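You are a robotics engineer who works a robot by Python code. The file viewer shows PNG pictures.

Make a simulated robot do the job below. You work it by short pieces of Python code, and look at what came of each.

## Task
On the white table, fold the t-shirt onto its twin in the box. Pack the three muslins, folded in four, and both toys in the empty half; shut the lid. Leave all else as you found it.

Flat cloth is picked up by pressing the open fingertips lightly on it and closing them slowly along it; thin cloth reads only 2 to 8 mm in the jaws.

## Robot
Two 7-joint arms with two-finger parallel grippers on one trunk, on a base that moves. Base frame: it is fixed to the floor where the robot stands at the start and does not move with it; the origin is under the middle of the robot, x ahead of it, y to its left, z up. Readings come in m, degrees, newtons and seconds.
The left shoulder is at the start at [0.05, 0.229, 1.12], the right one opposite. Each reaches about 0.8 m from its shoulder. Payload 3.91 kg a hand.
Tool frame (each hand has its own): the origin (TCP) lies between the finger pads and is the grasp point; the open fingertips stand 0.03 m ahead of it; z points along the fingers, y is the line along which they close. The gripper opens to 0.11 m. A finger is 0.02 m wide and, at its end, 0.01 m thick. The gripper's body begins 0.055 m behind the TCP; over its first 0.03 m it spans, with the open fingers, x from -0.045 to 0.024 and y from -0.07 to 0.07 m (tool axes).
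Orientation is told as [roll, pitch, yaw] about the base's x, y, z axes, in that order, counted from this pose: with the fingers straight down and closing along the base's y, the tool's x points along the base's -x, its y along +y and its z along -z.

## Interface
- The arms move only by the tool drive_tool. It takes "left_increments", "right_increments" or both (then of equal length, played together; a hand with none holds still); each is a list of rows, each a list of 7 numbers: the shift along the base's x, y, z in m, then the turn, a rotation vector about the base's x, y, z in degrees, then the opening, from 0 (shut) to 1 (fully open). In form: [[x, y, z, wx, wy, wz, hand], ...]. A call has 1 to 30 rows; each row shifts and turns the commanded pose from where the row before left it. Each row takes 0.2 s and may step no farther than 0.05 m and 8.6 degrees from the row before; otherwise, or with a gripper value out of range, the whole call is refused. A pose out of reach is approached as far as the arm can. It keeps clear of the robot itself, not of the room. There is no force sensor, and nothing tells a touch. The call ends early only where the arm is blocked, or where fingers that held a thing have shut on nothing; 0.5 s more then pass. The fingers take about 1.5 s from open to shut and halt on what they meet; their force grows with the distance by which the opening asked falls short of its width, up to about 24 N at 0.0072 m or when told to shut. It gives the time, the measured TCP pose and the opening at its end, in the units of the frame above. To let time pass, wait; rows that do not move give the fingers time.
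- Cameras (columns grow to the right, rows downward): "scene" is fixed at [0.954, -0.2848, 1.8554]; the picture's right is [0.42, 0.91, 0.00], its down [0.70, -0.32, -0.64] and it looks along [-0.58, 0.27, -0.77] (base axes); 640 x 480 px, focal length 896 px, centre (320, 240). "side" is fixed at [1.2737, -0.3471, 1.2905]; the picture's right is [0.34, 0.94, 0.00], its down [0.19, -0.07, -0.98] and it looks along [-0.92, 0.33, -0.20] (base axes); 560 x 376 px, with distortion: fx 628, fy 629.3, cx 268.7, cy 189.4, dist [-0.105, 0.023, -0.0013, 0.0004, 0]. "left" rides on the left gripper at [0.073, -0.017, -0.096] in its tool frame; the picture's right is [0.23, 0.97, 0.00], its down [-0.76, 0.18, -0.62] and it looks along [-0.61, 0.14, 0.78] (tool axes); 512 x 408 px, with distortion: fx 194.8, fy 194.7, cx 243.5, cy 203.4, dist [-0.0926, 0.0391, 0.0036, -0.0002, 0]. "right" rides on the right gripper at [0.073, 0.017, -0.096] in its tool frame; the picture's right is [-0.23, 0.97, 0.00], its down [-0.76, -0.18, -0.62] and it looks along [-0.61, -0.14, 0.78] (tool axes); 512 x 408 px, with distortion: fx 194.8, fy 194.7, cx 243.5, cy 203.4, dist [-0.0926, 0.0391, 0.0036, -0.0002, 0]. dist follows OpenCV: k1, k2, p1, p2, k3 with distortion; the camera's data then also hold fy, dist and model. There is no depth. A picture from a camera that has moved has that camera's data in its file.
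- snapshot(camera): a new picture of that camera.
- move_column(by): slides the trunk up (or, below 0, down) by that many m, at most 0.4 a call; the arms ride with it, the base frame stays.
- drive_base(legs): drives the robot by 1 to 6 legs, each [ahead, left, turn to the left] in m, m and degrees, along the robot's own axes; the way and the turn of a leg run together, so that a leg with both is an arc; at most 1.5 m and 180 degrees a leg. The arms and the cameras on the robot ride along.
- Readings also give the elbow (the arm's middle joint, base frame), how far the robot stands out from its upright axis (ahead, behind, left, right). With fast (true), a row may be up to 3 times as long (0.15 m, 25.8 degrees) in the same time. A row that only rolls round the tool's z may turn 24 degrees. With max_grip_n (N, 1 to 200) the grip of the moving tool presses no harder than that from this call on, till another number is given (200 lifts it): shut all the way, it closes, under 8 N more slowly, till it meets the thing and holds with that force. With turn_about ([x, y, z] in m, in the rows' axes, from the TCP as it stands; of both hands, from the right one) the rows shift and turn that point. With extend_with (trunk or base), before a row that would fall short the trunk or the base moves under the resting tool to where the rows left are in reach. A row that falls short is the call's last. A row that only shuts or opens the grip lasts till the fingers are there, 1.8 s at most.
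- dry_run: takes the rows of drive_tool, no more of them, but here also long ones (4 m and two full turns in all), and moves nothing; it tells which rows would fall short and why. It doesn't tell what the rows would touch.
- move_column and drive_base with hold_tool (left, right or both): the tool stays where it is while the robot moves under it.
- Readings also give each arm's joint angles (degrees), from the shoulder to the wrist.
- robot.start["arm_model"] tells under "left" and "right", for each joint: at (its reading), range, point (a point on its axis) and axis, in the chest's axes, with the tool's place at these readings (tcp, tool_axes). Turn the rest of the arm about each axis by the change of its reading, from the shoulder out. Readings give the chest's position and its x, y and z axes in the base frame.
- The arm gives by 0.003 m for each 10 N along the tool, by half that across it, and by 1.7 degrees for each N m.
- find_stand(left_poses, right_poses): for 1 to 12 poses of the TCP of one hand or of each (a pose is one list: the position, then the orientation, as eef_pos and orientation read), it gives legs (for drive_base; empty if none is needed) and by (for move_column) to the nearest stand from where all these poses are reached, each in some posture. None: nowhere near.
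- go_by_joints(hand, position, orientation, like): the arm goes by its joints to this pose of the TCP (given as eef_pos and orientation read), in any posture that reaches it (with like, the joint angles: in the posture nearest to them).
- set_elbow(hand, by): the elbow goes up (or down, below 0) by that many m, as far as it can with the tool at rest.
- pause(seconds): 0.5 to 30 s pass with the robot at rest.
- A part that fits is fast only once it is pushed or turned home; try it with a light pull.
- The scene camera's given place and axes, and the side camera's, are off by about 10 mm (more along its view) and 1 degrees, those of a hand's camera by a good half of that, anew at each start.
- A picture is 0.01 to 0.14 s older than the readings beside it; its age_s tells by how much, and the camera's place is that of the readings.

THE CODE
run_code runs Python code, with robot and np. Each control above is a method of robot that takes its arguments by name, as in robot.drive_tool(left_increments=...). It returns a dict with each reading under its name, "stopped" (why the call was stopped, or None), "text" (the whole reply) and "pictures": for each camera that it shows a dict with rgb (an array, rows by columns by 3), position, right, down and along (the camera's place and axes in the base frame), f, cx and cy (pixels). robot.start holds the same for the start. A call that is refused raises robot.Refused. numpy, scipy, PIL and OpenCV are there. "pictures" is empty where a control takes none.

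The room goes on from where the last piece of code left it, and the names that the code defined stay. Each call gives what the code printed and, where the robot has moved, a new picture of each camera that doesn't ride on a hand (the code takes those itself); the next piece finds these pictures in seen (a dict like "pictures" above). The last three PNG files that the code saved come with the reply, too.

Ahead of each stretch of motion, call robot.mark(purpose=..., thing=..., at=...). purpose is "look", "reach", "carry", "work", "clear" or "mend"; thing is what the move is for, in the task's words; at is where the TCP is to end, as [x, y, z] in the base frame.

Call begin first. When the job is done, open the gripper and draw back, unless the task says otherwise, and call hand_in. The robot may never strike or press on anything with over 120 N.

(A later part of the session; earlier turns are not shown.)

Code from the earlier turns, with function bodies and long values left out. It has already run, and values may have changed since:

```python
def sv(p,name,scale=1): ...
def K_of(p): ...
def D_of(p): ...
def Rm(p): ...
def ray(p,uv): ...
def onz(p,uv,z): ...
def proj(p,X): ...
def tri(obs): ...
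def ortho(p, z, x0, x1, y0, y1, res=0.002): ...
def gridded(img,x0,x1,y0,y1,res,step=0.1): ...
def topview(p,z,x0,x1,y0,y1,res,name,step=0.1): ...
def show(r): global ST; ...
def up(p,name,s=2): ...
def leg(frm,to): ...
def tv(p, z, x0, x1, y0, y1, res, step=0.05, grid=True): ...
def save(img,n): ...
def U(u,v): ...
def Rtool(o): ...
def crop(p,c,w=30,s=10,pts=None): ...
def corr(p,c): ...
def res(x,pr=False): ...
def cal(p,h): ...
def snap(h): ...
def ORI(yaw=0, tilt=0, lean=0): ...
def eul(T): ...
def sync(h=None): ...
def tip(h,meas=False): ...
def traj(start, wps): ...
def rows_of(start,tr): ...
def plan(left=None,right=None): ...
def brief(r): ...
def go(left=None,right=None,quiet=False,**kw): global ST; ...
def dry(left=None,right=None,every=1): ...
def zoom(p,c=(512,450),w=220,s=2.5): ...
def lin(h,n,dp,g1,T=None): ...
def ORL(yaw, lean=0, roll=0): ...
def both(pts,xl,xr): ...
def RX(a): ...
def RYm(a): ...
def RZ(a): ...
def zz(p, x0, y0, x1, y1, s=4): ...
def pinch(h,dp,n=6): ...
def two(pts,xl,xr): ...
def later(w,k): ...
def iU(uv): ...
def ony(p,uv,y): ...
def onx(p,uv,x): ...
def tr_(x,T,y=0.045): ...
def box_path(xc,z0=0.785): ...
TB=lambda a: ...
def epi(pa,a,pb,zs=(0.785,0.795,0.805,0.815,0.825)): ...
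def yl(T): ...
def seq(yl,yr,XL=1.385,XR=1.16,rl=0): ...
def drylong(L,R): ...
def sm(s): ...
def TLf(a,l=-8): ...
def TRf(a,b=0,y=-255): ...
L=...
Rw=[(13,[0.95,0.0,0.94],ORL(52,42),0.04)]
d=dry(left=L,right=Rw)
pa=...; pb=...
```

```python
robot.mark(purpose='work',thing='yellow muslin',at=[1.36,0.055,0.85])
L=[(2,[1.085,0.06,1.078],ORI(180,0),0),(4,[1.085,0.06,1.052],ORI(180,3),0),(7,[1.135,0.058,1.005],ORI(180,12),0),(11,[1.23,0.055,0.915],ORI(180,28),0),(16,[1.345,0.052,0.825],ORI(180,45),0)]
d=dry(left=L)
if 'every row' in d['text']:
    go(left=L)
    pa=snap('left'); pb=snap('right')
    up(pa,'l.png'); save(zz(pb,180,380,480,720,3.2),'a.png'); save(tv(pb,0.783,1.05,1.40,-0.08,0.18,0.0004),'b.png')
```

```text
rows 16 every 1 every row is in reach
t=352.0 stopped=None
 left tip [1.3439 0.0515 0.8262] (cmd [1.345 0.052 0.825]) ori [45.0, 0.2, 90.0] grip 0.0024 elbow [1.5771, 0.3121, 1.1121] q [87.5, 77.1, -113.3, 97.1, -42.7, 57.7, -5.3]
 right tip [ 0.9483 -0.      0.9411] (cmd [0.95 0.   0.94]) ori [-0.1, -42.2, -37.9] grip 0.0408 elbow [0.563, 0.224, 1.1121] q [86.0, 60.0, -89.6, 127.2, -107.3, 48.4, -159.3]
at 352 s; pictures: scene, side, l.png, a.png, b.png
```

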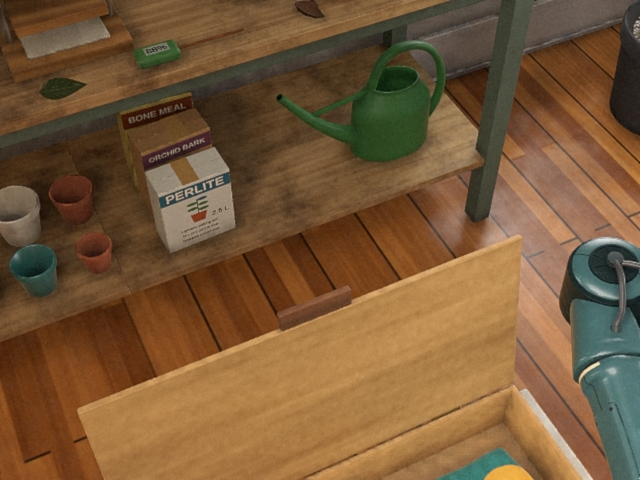

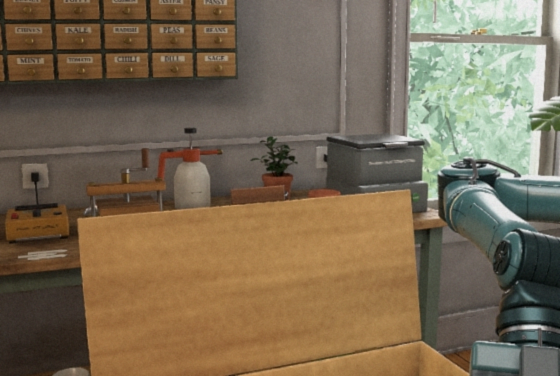

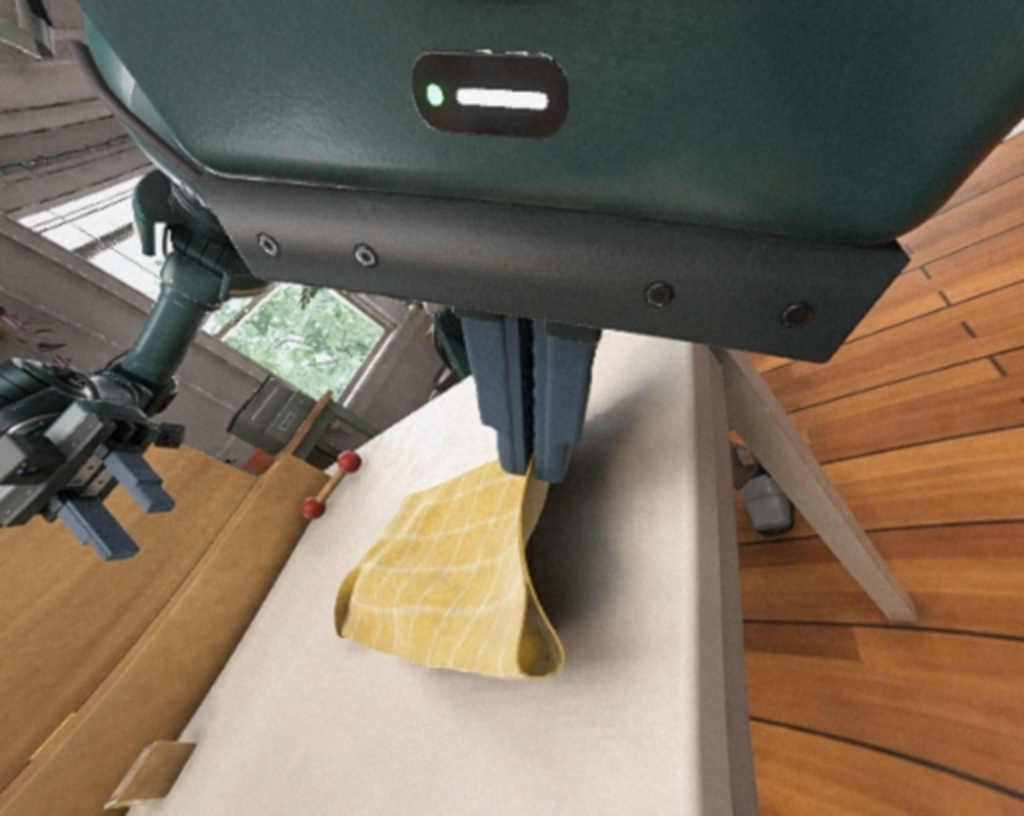

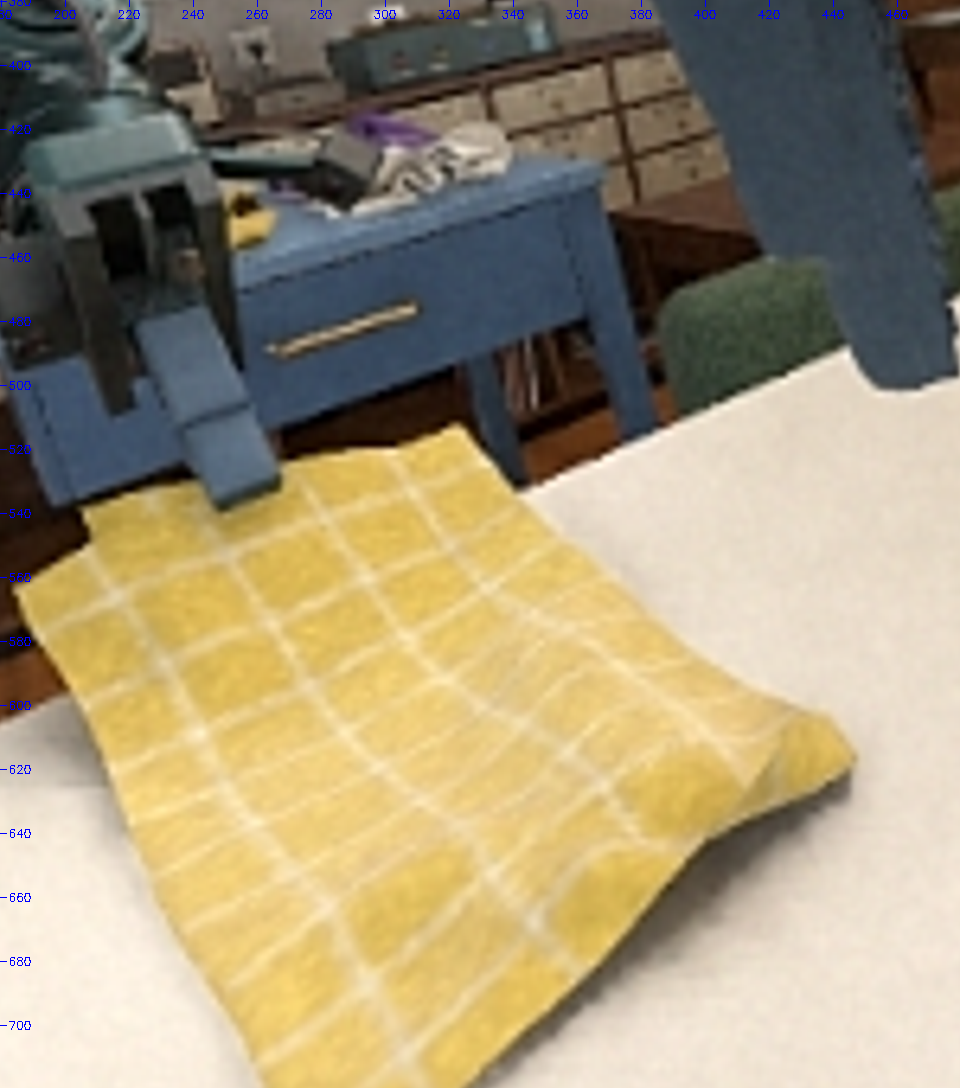

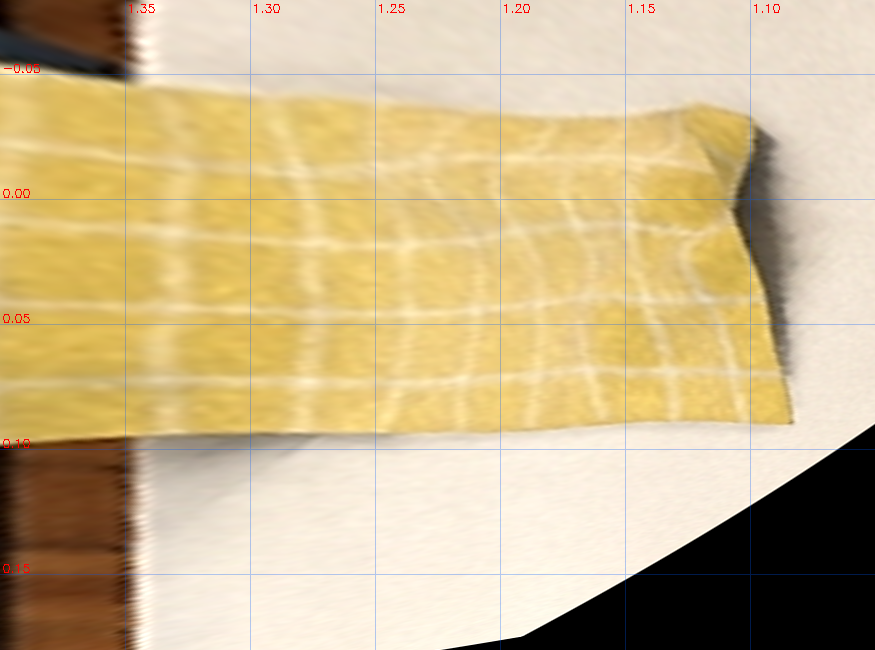

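```python
robot.mark(purpose='work',thing='yellow muslin',at=[1.085,0.045,0.82])
L=[(3,[1.295,0.051,0.866],ORI(180,25),0),(6,[1.228,0.049,0.888],ORI(180,2),0),(9,[1.168,0.047,0.868],ORI(180,-20),0)]
Rw=[(9,[0.84,-0.10,0.98],ORL(32,22),0.04)]
d=dry(left=L,right=Rw)
if 'every row' in d['text']:
    go(left=L,right=Rw)
    pa=snap('left')
    up(pa,'l.png'); save(tv(pa,0.783,1.04,1.30,-0.08,0.16,0.0003,0.02),'b.png')
```

```text
rows 9 every 1 every row is in reach
t=354.2 stopped=None
 left tip [1.166  0.0461 0.8696] (cmd [1.168 0.047 0.868]) ori [-19.9, -0.1, 90.1] grip 0.0024 elbow [1.349, 0.1111, 1.2161] q [110.6, 16.2, -121.4, 105.4, -78.9, 81.0, 81.0]
 right tip [ 0.8387 -0.0998  0.9811] (cmd [ 0.84 -0.1   0.98]) ori [-0.1, -22.3, -57.9] grip 0.0408 elbow [0.591, 0.1898, 1.1502] q [98.4, 51.4, -89.6, 97.6, -89.6, 74.7, -164.9]
at 354 s; pictures: scene, side, l.png, b.png
```

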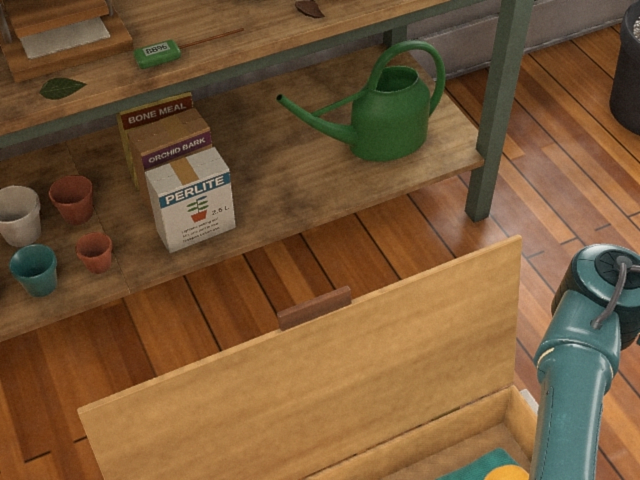

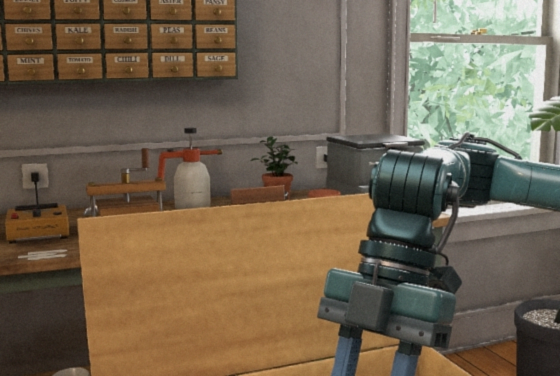

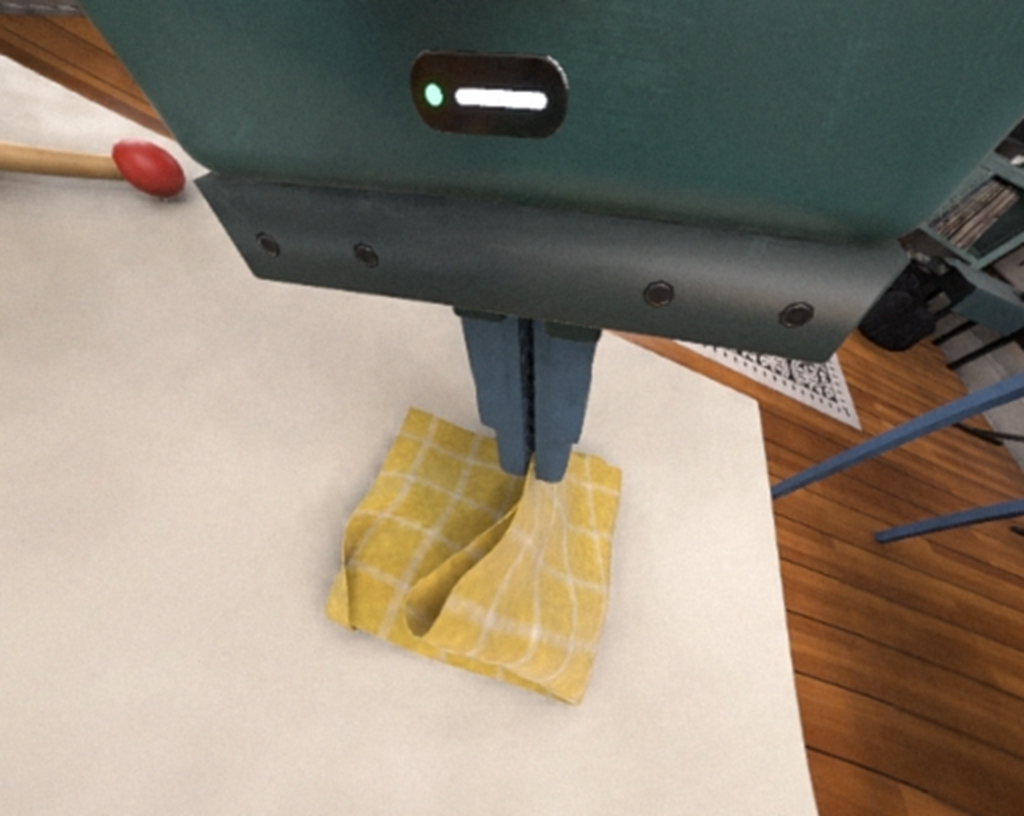

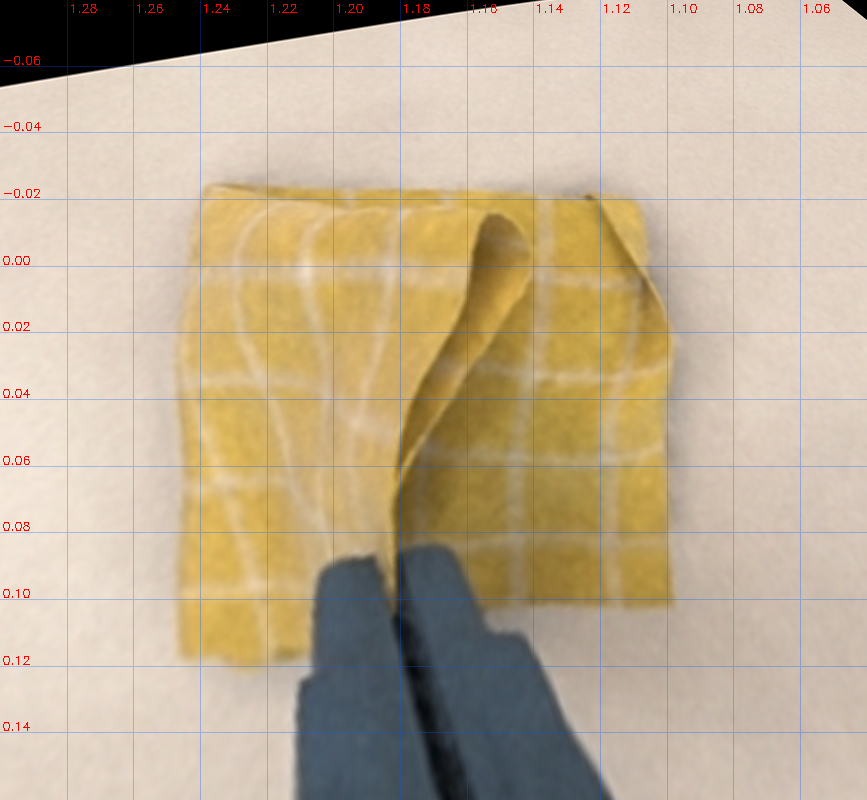

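```python
L=[(3,[1.132,0.046,0.833],ORI(180,-38),0),(6,[1.111,0.046,0.802],ORI(180,-50),0)]
d=dry(left=L)
if 'every row' in d['text']:
    go(left=L,quiet=True)
    robot.mark(purpose='clear',thing='yellow muslin',at=[1.17,0.0,0.96])
    L=[(2,[1.109,0.046,0.803],None,0.014),(4,[1.095,0.046,0.811],None,0.018),(6,[1.083,0.044,0.838],ORI(180,-42),0.025),(9,[1.11,0.03,0.895],ORI(178,-22),0.03),(12,[1.17,0.03,0.92],ORI(172,0),0.03)]
    go(left=L)
    pa=snap('left')
    up(pa,'l.png'); save(tv(pa,0.787,1.04,1.30,-0.08,0.16,0.0003,0.02),'b.png')
```

```text
rows 6 every 1 every row is in reach
t=359.6 stopped=None
 left tip [1.1684 0.0289 0.9209] (cmd [1.17 0.03 0.92]) ori [-0.1, 0.5, 81.9] grip 0.0288 elbow [1.4409, 0.145, 1.1958] q [108.2, 34.9, -107.7, 109.7, -78.6, 78.5, 63.2]
 right tip [ 0.8385 -0.0996  0.9811] (cmd [ 0.84 -0.1   0.98]) ori [0.0, -22.4, -58.0] grip 0.0408 elbow [0.591, 0.1898, 1.1502] q [98.4, 51.5, -89.5, 97.7, -89.6, 74.6, -164.9]
at 360 s; pictures: scene, side, l.png, b.png
```

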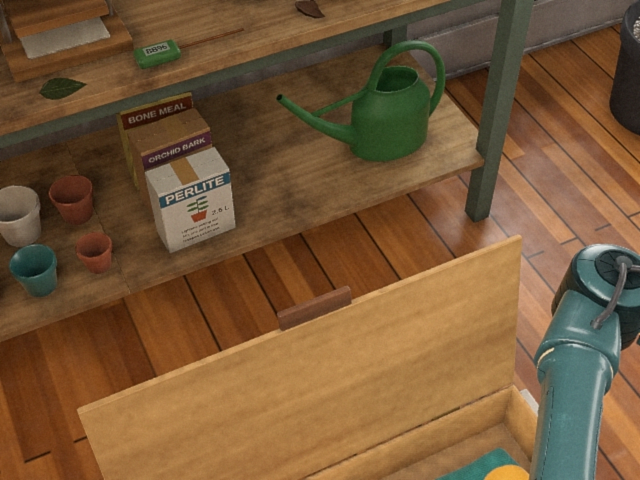

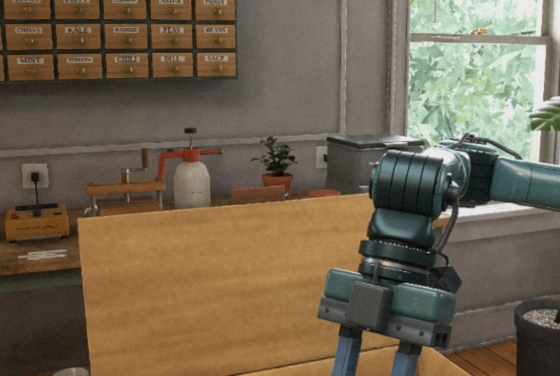

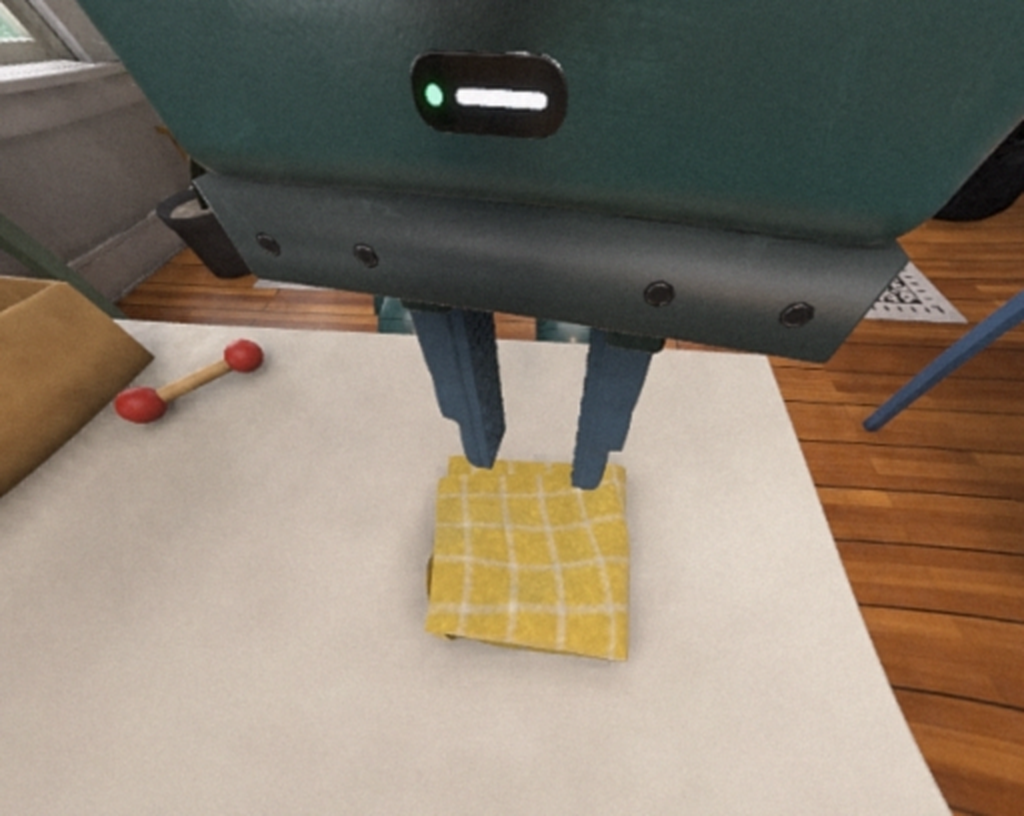

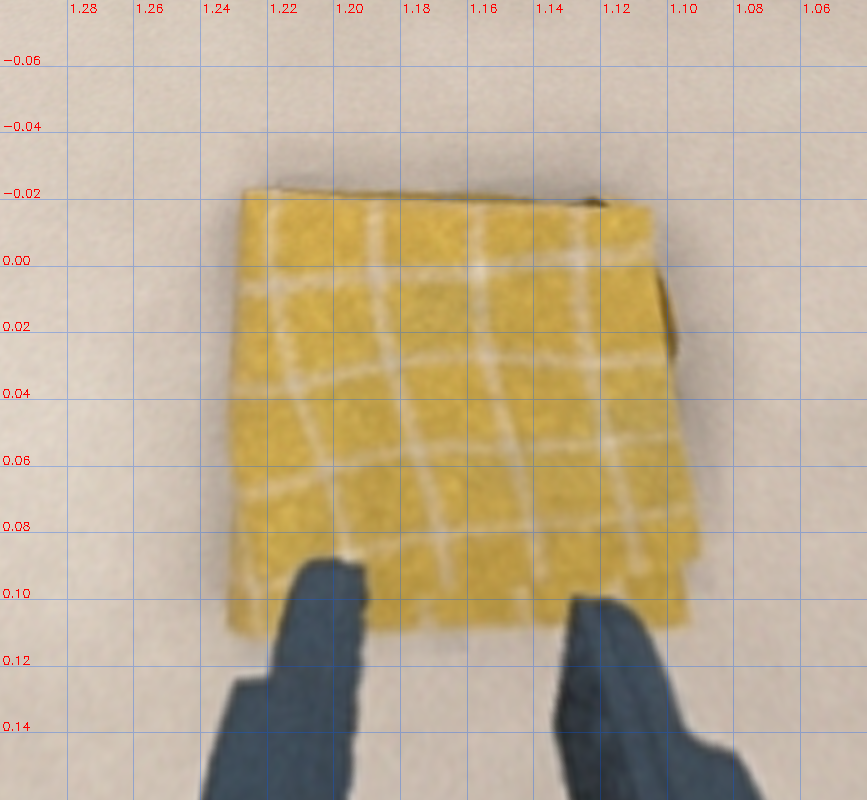

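```python
pg1=snap('right')
robot.mark(purpose='reach',thing='yellow muslin',at=[1.21,0.04,0.87])
L=[(13,[1.42,-0.06,0.96],RYm(15)@ORL(95,0),0.04)]
TP=ORI(0,3,9)
Rw=[(3,[0.90,-0.075,0.97],ORL(28,19),0.04),(10,[1.12,0.015,0.895],ORI(6,2,11),0.04),(14,[1.208,0.034,0.835],TP,0.038)]
d=dry(left=L,right=Rw)
if 'every row' in d['text']:
    go(left=L,right=Rw)
    pr2=snap('right')
    up(pr2,'r.png'); save(tv(pr2,0.787,1.04,1.30,-0.08,0.16,0.0003,0.02),'t.png'); save(zz(pg1,440,330,760,560,3.5),'a.png')
```

```text
rows 14 every 1 every row is in reach
t=363.1 stopped=None
 left tip [ 1.4184 -0.0611  0.9609] (cmd [ 1.42 -0.06  0.96]) ori [1.2, 15.2, 5.0] grip 0.0408 elbow [1.5389, 0.233, 1.155] q [103.3, 60.6, -100.1, 77.1, -69.4, 88.6, -69.0]
 right tip [1.2069 0.0334 0.8364] (cmd [1.208 0.034 0.835]) ori [-3.1, -9.1, -89.7] grip 0.0376 elbow [0.9249, 0.1051, 1.105] q [87.9, -15.9, -100.6, 70.7, -97.9, 82.6, -91.9]
at 363 s; pictures: scene, side, r.png, t.png, a.png
```

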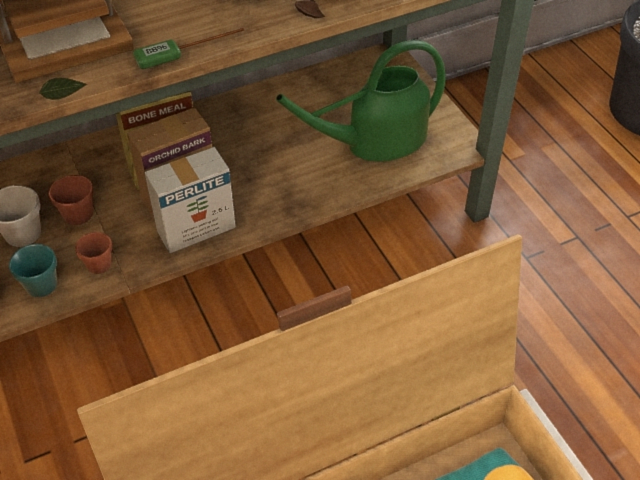

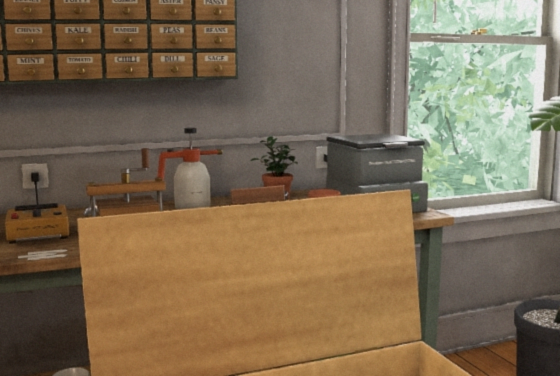

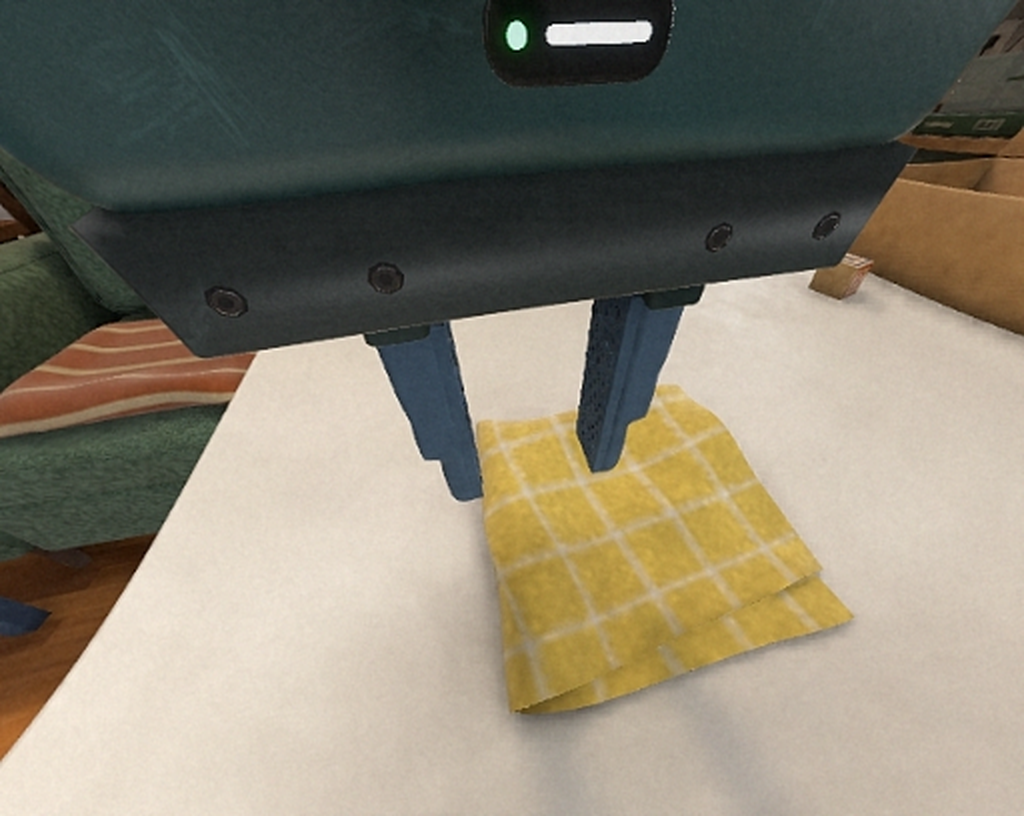

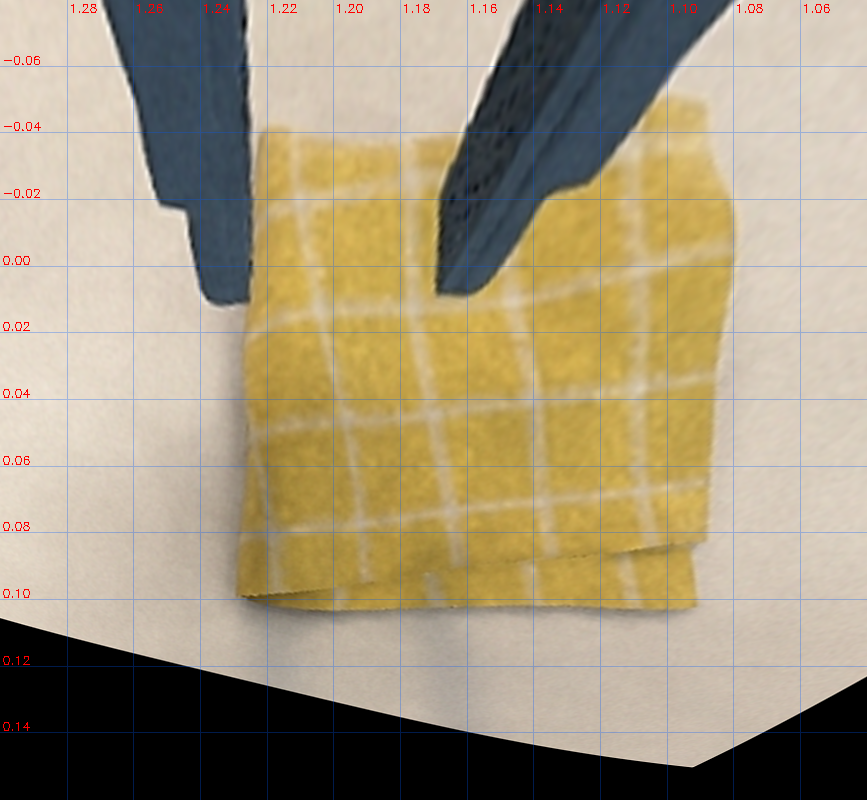

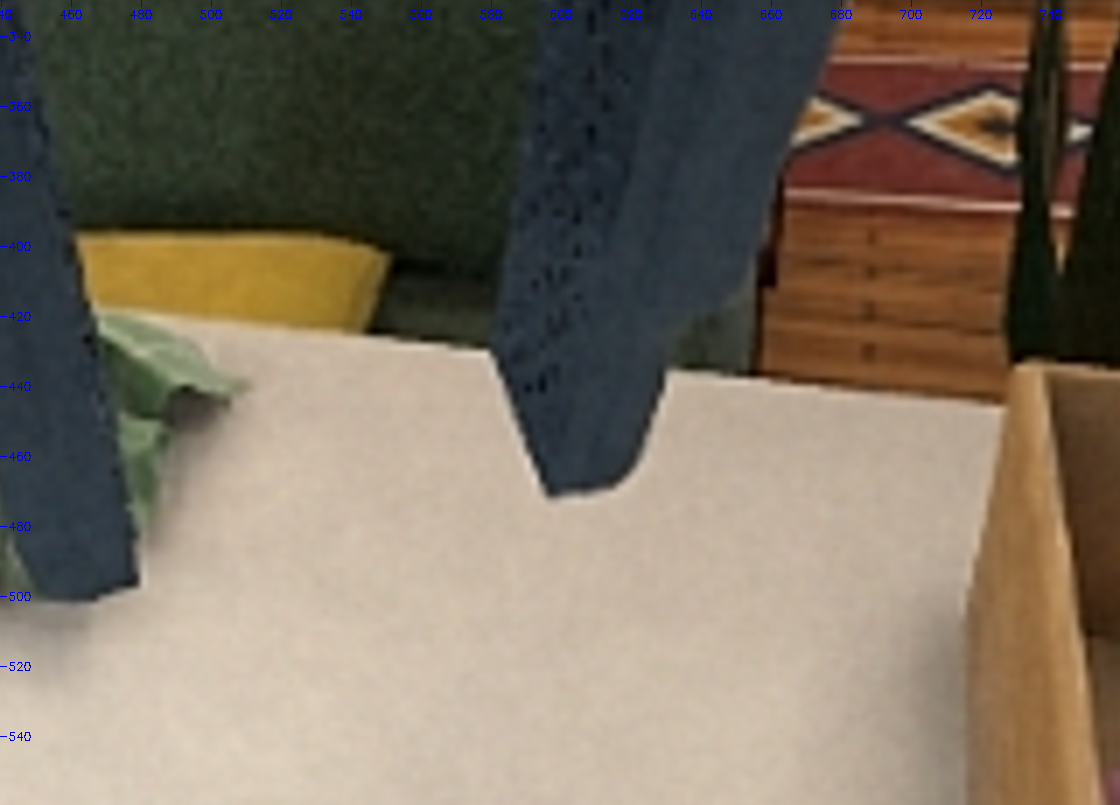

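```python
Rw=[(3,[1.2135,0.033,0.802],None,0.037),(6,[1.2135,0.033,0.7845],None,0.037)]
go(right=Rw,quiet=True)
pr2=snap('right'); save(zz(pr2,380,300,900,800,2),'a.png')
print(tip('right',True))
```

```text
[1.21216676 0.03254822 0.78542377]
at 365 s; pictures: scene, side, a.png
```

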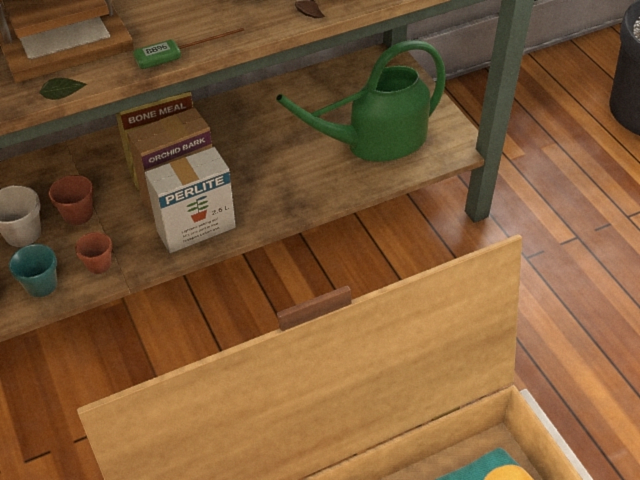

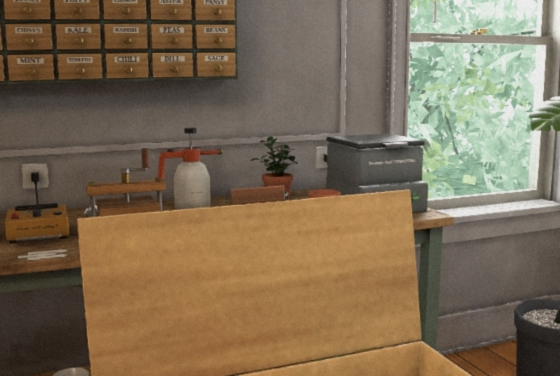

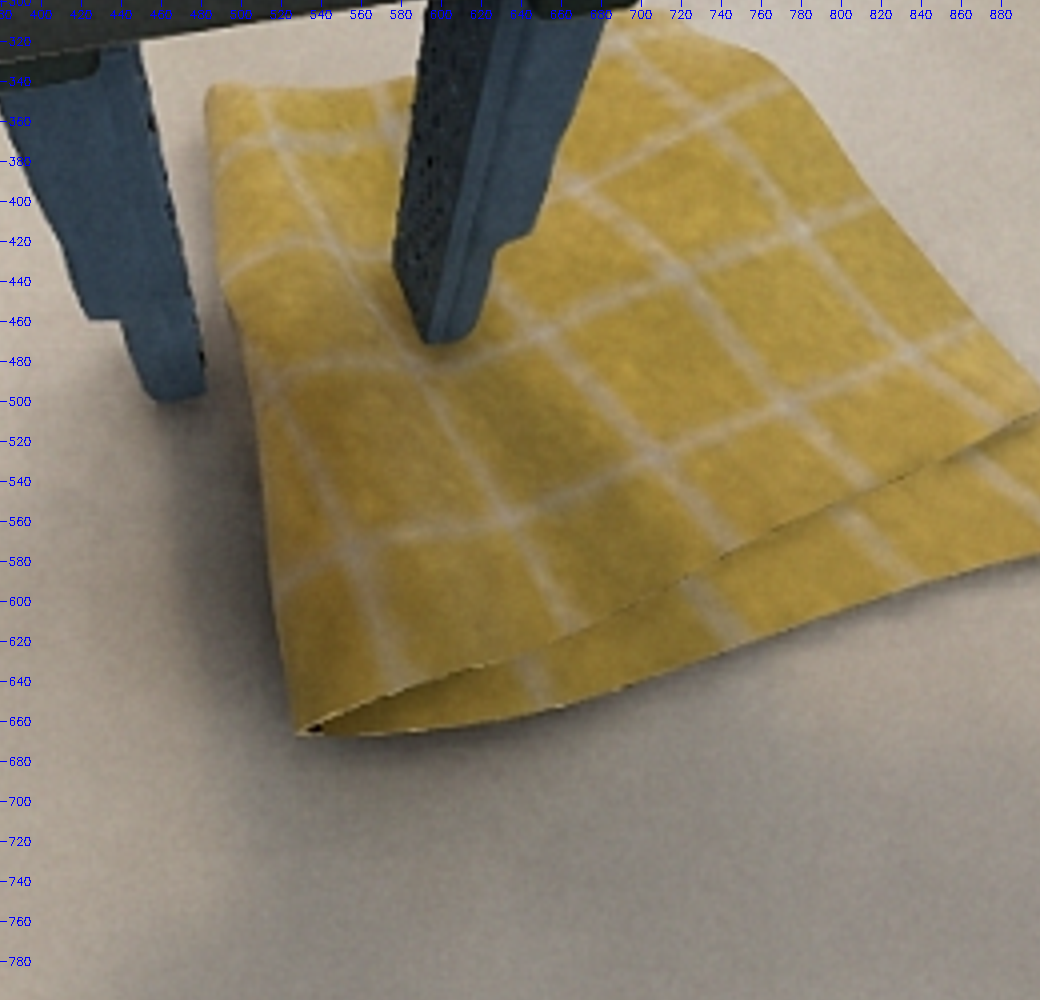

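```python
p0=tip('right')
Rw=[(1,p0+[0,0,-0.0012],None,0.037)]+[(1+i,p0+[-0.016*i/7,0,-0.0012+0.0007*i/7],None,0.037*(1-i/7)) for i in range(1,8)]+[(9,p0+[-0.016,0,0],None,0)]
go(right=Rw)
pr2=snap('right'); save(zz(pr2,380,300,900,800,2),'a.png')
```

```text
t=366.7 stopped=None
 left tip [ 1.4183 -0.0606  0.9614] (cmd [ 1.42 -0.06  0.96]) ori [1.1, 15.2, 5.0] grip 0.0408 elbow [1.54, 0.233, 1.1561] q [103.3, 60.6, -100.1, 77.1, -69.4, 88.6, -68.9]
 right tip [1.1972 0.0328 0.7886] (cmd [1.1975 0.033  0.7845]) ori [-2.9, -9.4, -89.3] grip 0.0076 elbow [0.9191, 0.1049, 1.082] q [83.6, -14.9, -105.0, 70.7, -101.3, 77.8, -91.5]
at 367 s; pictures: scene, side, a.png
```

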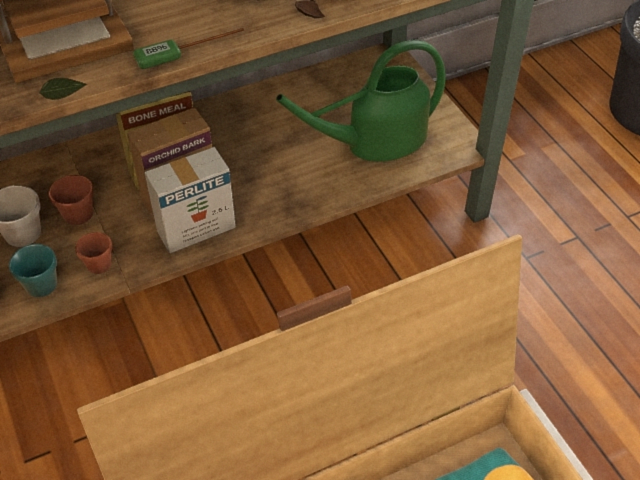

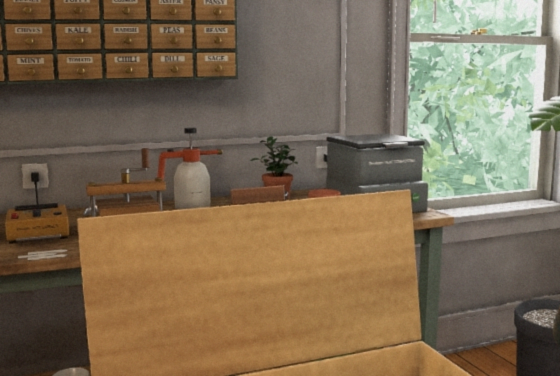

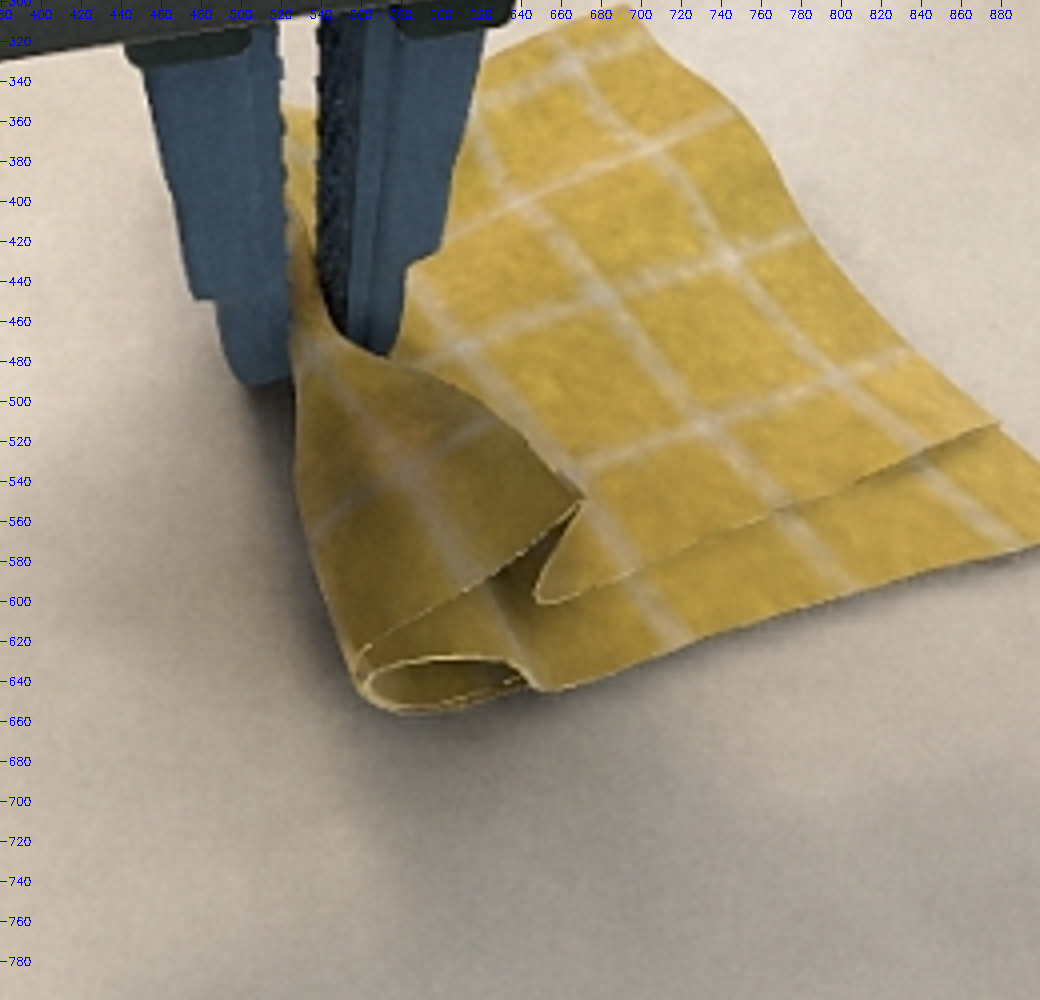

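```python
robot.mark(purpose='carry',thing='yellow muslin',at=[0.635,-0.145,0.84])
Rw=[(3,[1.182,0.033,0.83],ORI(0,0,10),0),(6,[1.125,0.026,0.90],ORI(-8,0,10),0),(10,[1.03,-0.01,0.98],ORL(-30,8),0)]
go(right=Rw)
pr2=snap('right')
up(pr2,'r.png'); save(zz(pr2,440,420,700,770,3),'a.png')
```

```text
t=369.3 stopped=None
 left tip [ 1.4185 -0.061   0.961 ] (cmd [ 1.42 -0.06  0.96]) ori [1.2, 15.2, 5.1] grip 0.0408 elbow [1.54, 0.233, 1.1552] q [103.4, 60.6, -100.1, 77.1, -69.4, 88.6, -68.9]
 right tip [ 1.0282 -0.0094  0.9813] (cmd [ 1.03 -0.01  0.98]) ori [0.0, -8.3, -119.9] grip 0.0036 elbow [0.755, 0.1008, 1.1851] q [102.5, 16.0, -90.9, 93.6, -85.7, 94.3, -72.7]
at 370 s; pictures: scene, side, r.png, a.png
```

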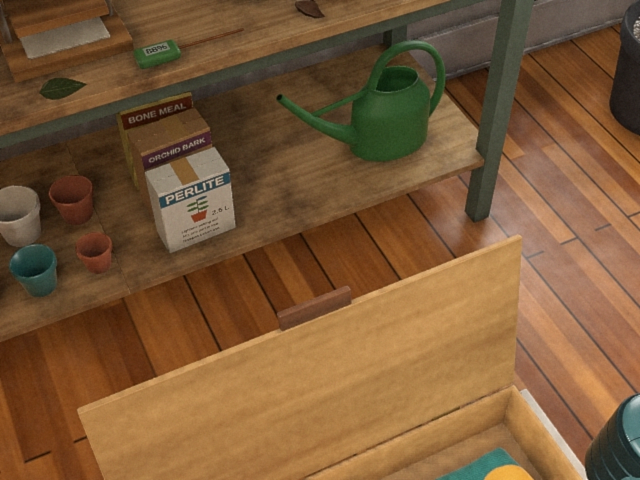

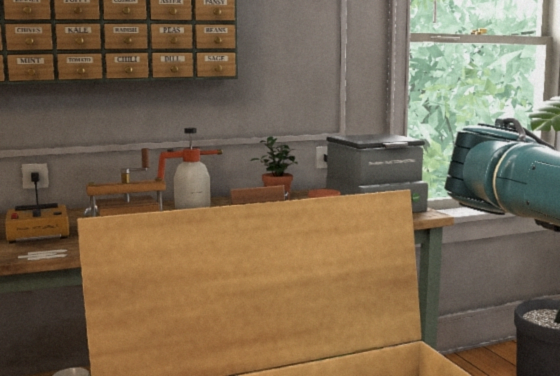

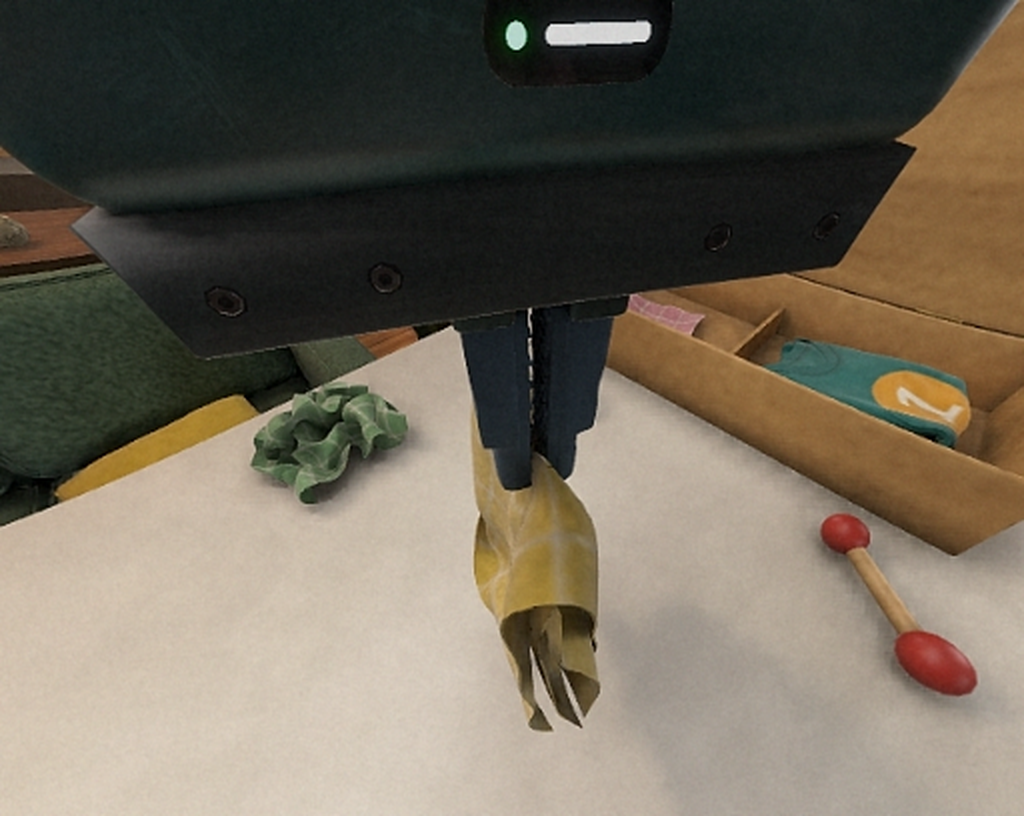

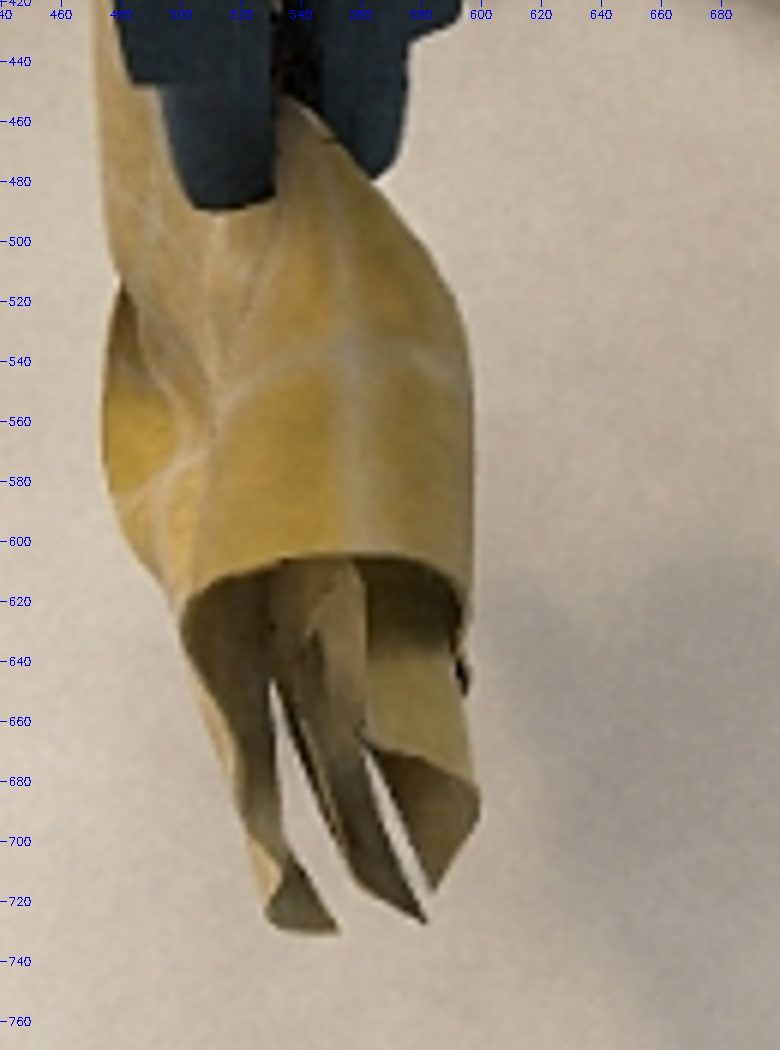

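```python
pg2=pr2
Rw=[(6,[0.86,-0.16,1.035],RX(-20)@ORL(-62,0),0),(12,[0.68,-0.31,1.035],TB(42),0),(15,[0.637,-0.35,0.995],TB(50),0),(18,[0.635,-0.352,0.945],TB(53),0),(21,[0.635,-0.30,0.925],TB(46),0),(24,[0.635,-0.25,0.887],TB(38),0)]
L=[(4,[1.41,-0.07,0.96],RYm(15)@ORL(85,0),0.04),(24,[1.17,-0.21,0.91],ORL(-18,25),0.04)]
d=dry(left=L,right=Rw)
if 'every row' in d['text']:
    go(left=L,right=Rw)
    pr2=snap('right'); pg3=snap('left')
    up(pr2,'r.png'); up(pg3,'l.png')
```

```text
rows 24 every 1 every row is in reach
t=376.7 stopped=None
 left tip [ 1.1687 -0.2113  0.9114] (cmd [ 1.17 -0.21  0.91]) ori [0.1, -24.8, -108.1] grip 0.0408 elbow [1.3871, 0.1081, 1.142] q [94.9, 23.9, -100.7, 68.1, -94.3, 61.4, -151.3]
 right tip [ 0.6331 -0.249   0.8877] (cmd [ 0.635 -0.25   0.887]) ori [38.0, 0.0, 179.7] grip 0.0036 elbow [0.5971, 0.1839, 1.0879] q [81.0, 49.8, -85.6, 60.6, -103.2, 47.9, -74.9]
at 377 s; pictures: scene, side, r.png, l.png
```

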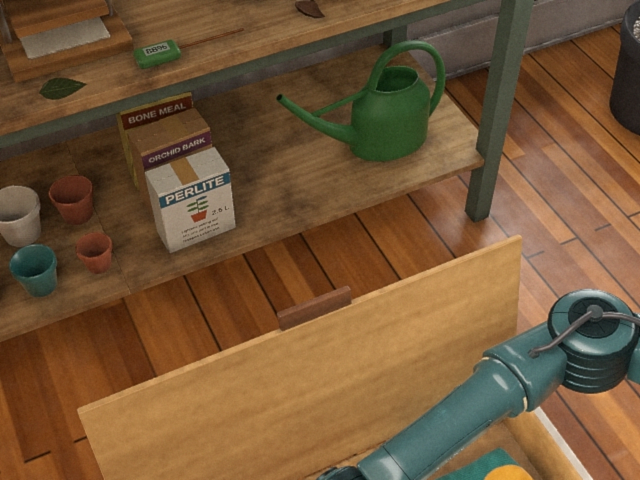

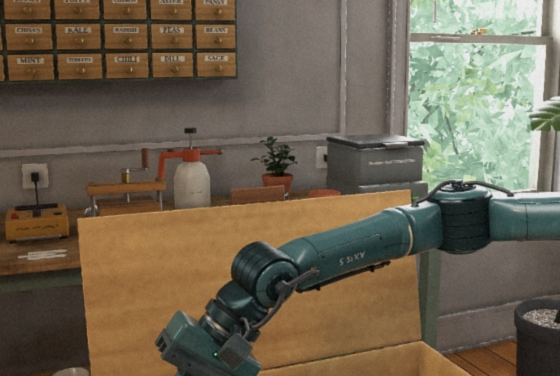

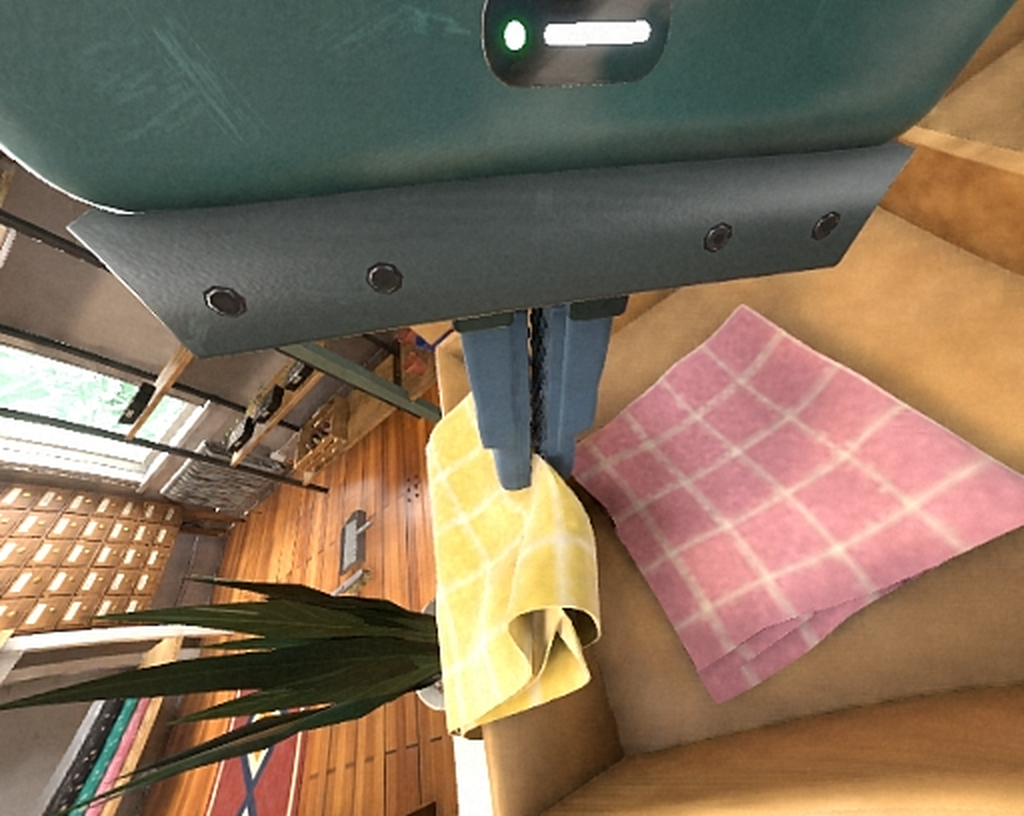

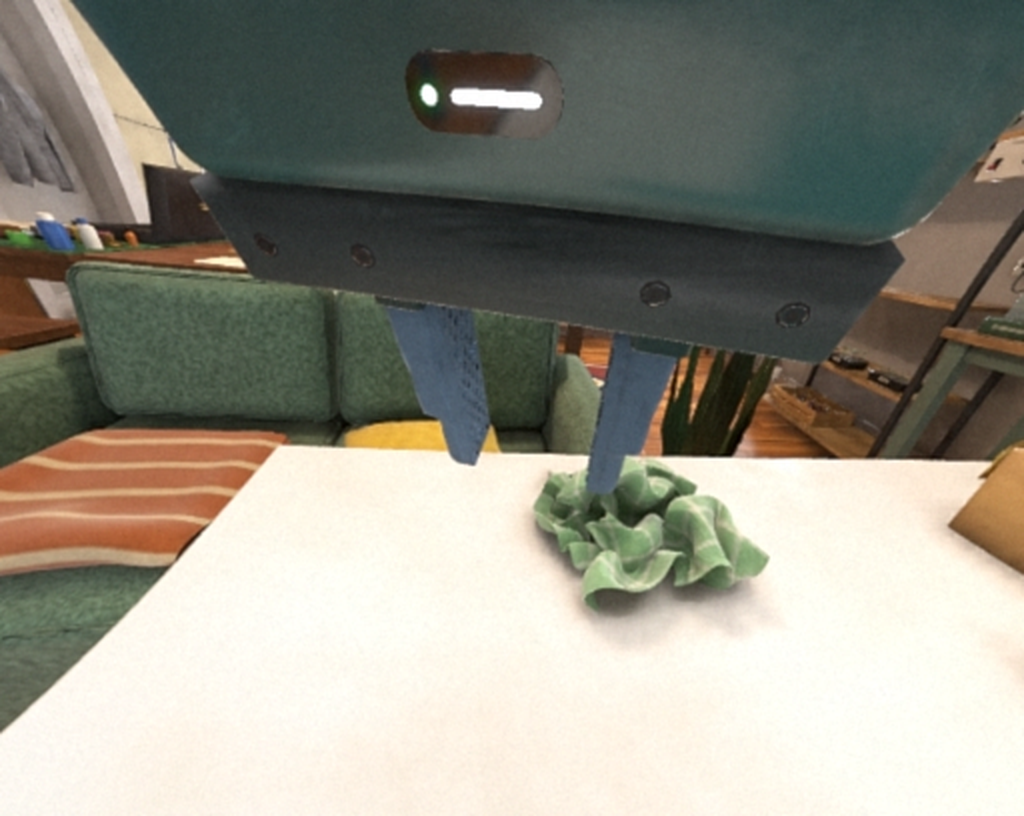

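```python
Rw=[(3,[0.635,-0.205,0.85],TB(31),0),(6,[0.635,-0.168,0.823],TB(27),0),(8,[0.635,-0.152,0.815],TB(26),0)]
go(right=Rw)
pr2=snap('right')
up(pr2,'r.png'); save(tv(pr2,0.80,0.48,0.78,-0.34,-0.04,0.0004),'t.png')
```

```text
t=379.4 stopped=None
 left tip [ 1.169  -0.2113  0.9117] (cmd [ 1.17 -0.21  0.91]) ori [0.0, -24.8, -108.0] grip 0.0408 elbow [1.3871, 0.1081, 1.142] q [94.9, 24.0, -100.7, 68.1, -94.3, 61.5, -151.2]
 right tip [ 0.6336 -0.1519  0.8162] (cmd [ 0.635 -0.152  0.815]) ori [25.9, -0.3, 179.9] grip 0.0036 elbow [0.5628, 0.228, 1.084] q [77.9, 59.9, -91.7, 77.5, -103.6, 52.6, -67.2]
at 379 s; pictures: scene, side, r.png, t.png
```

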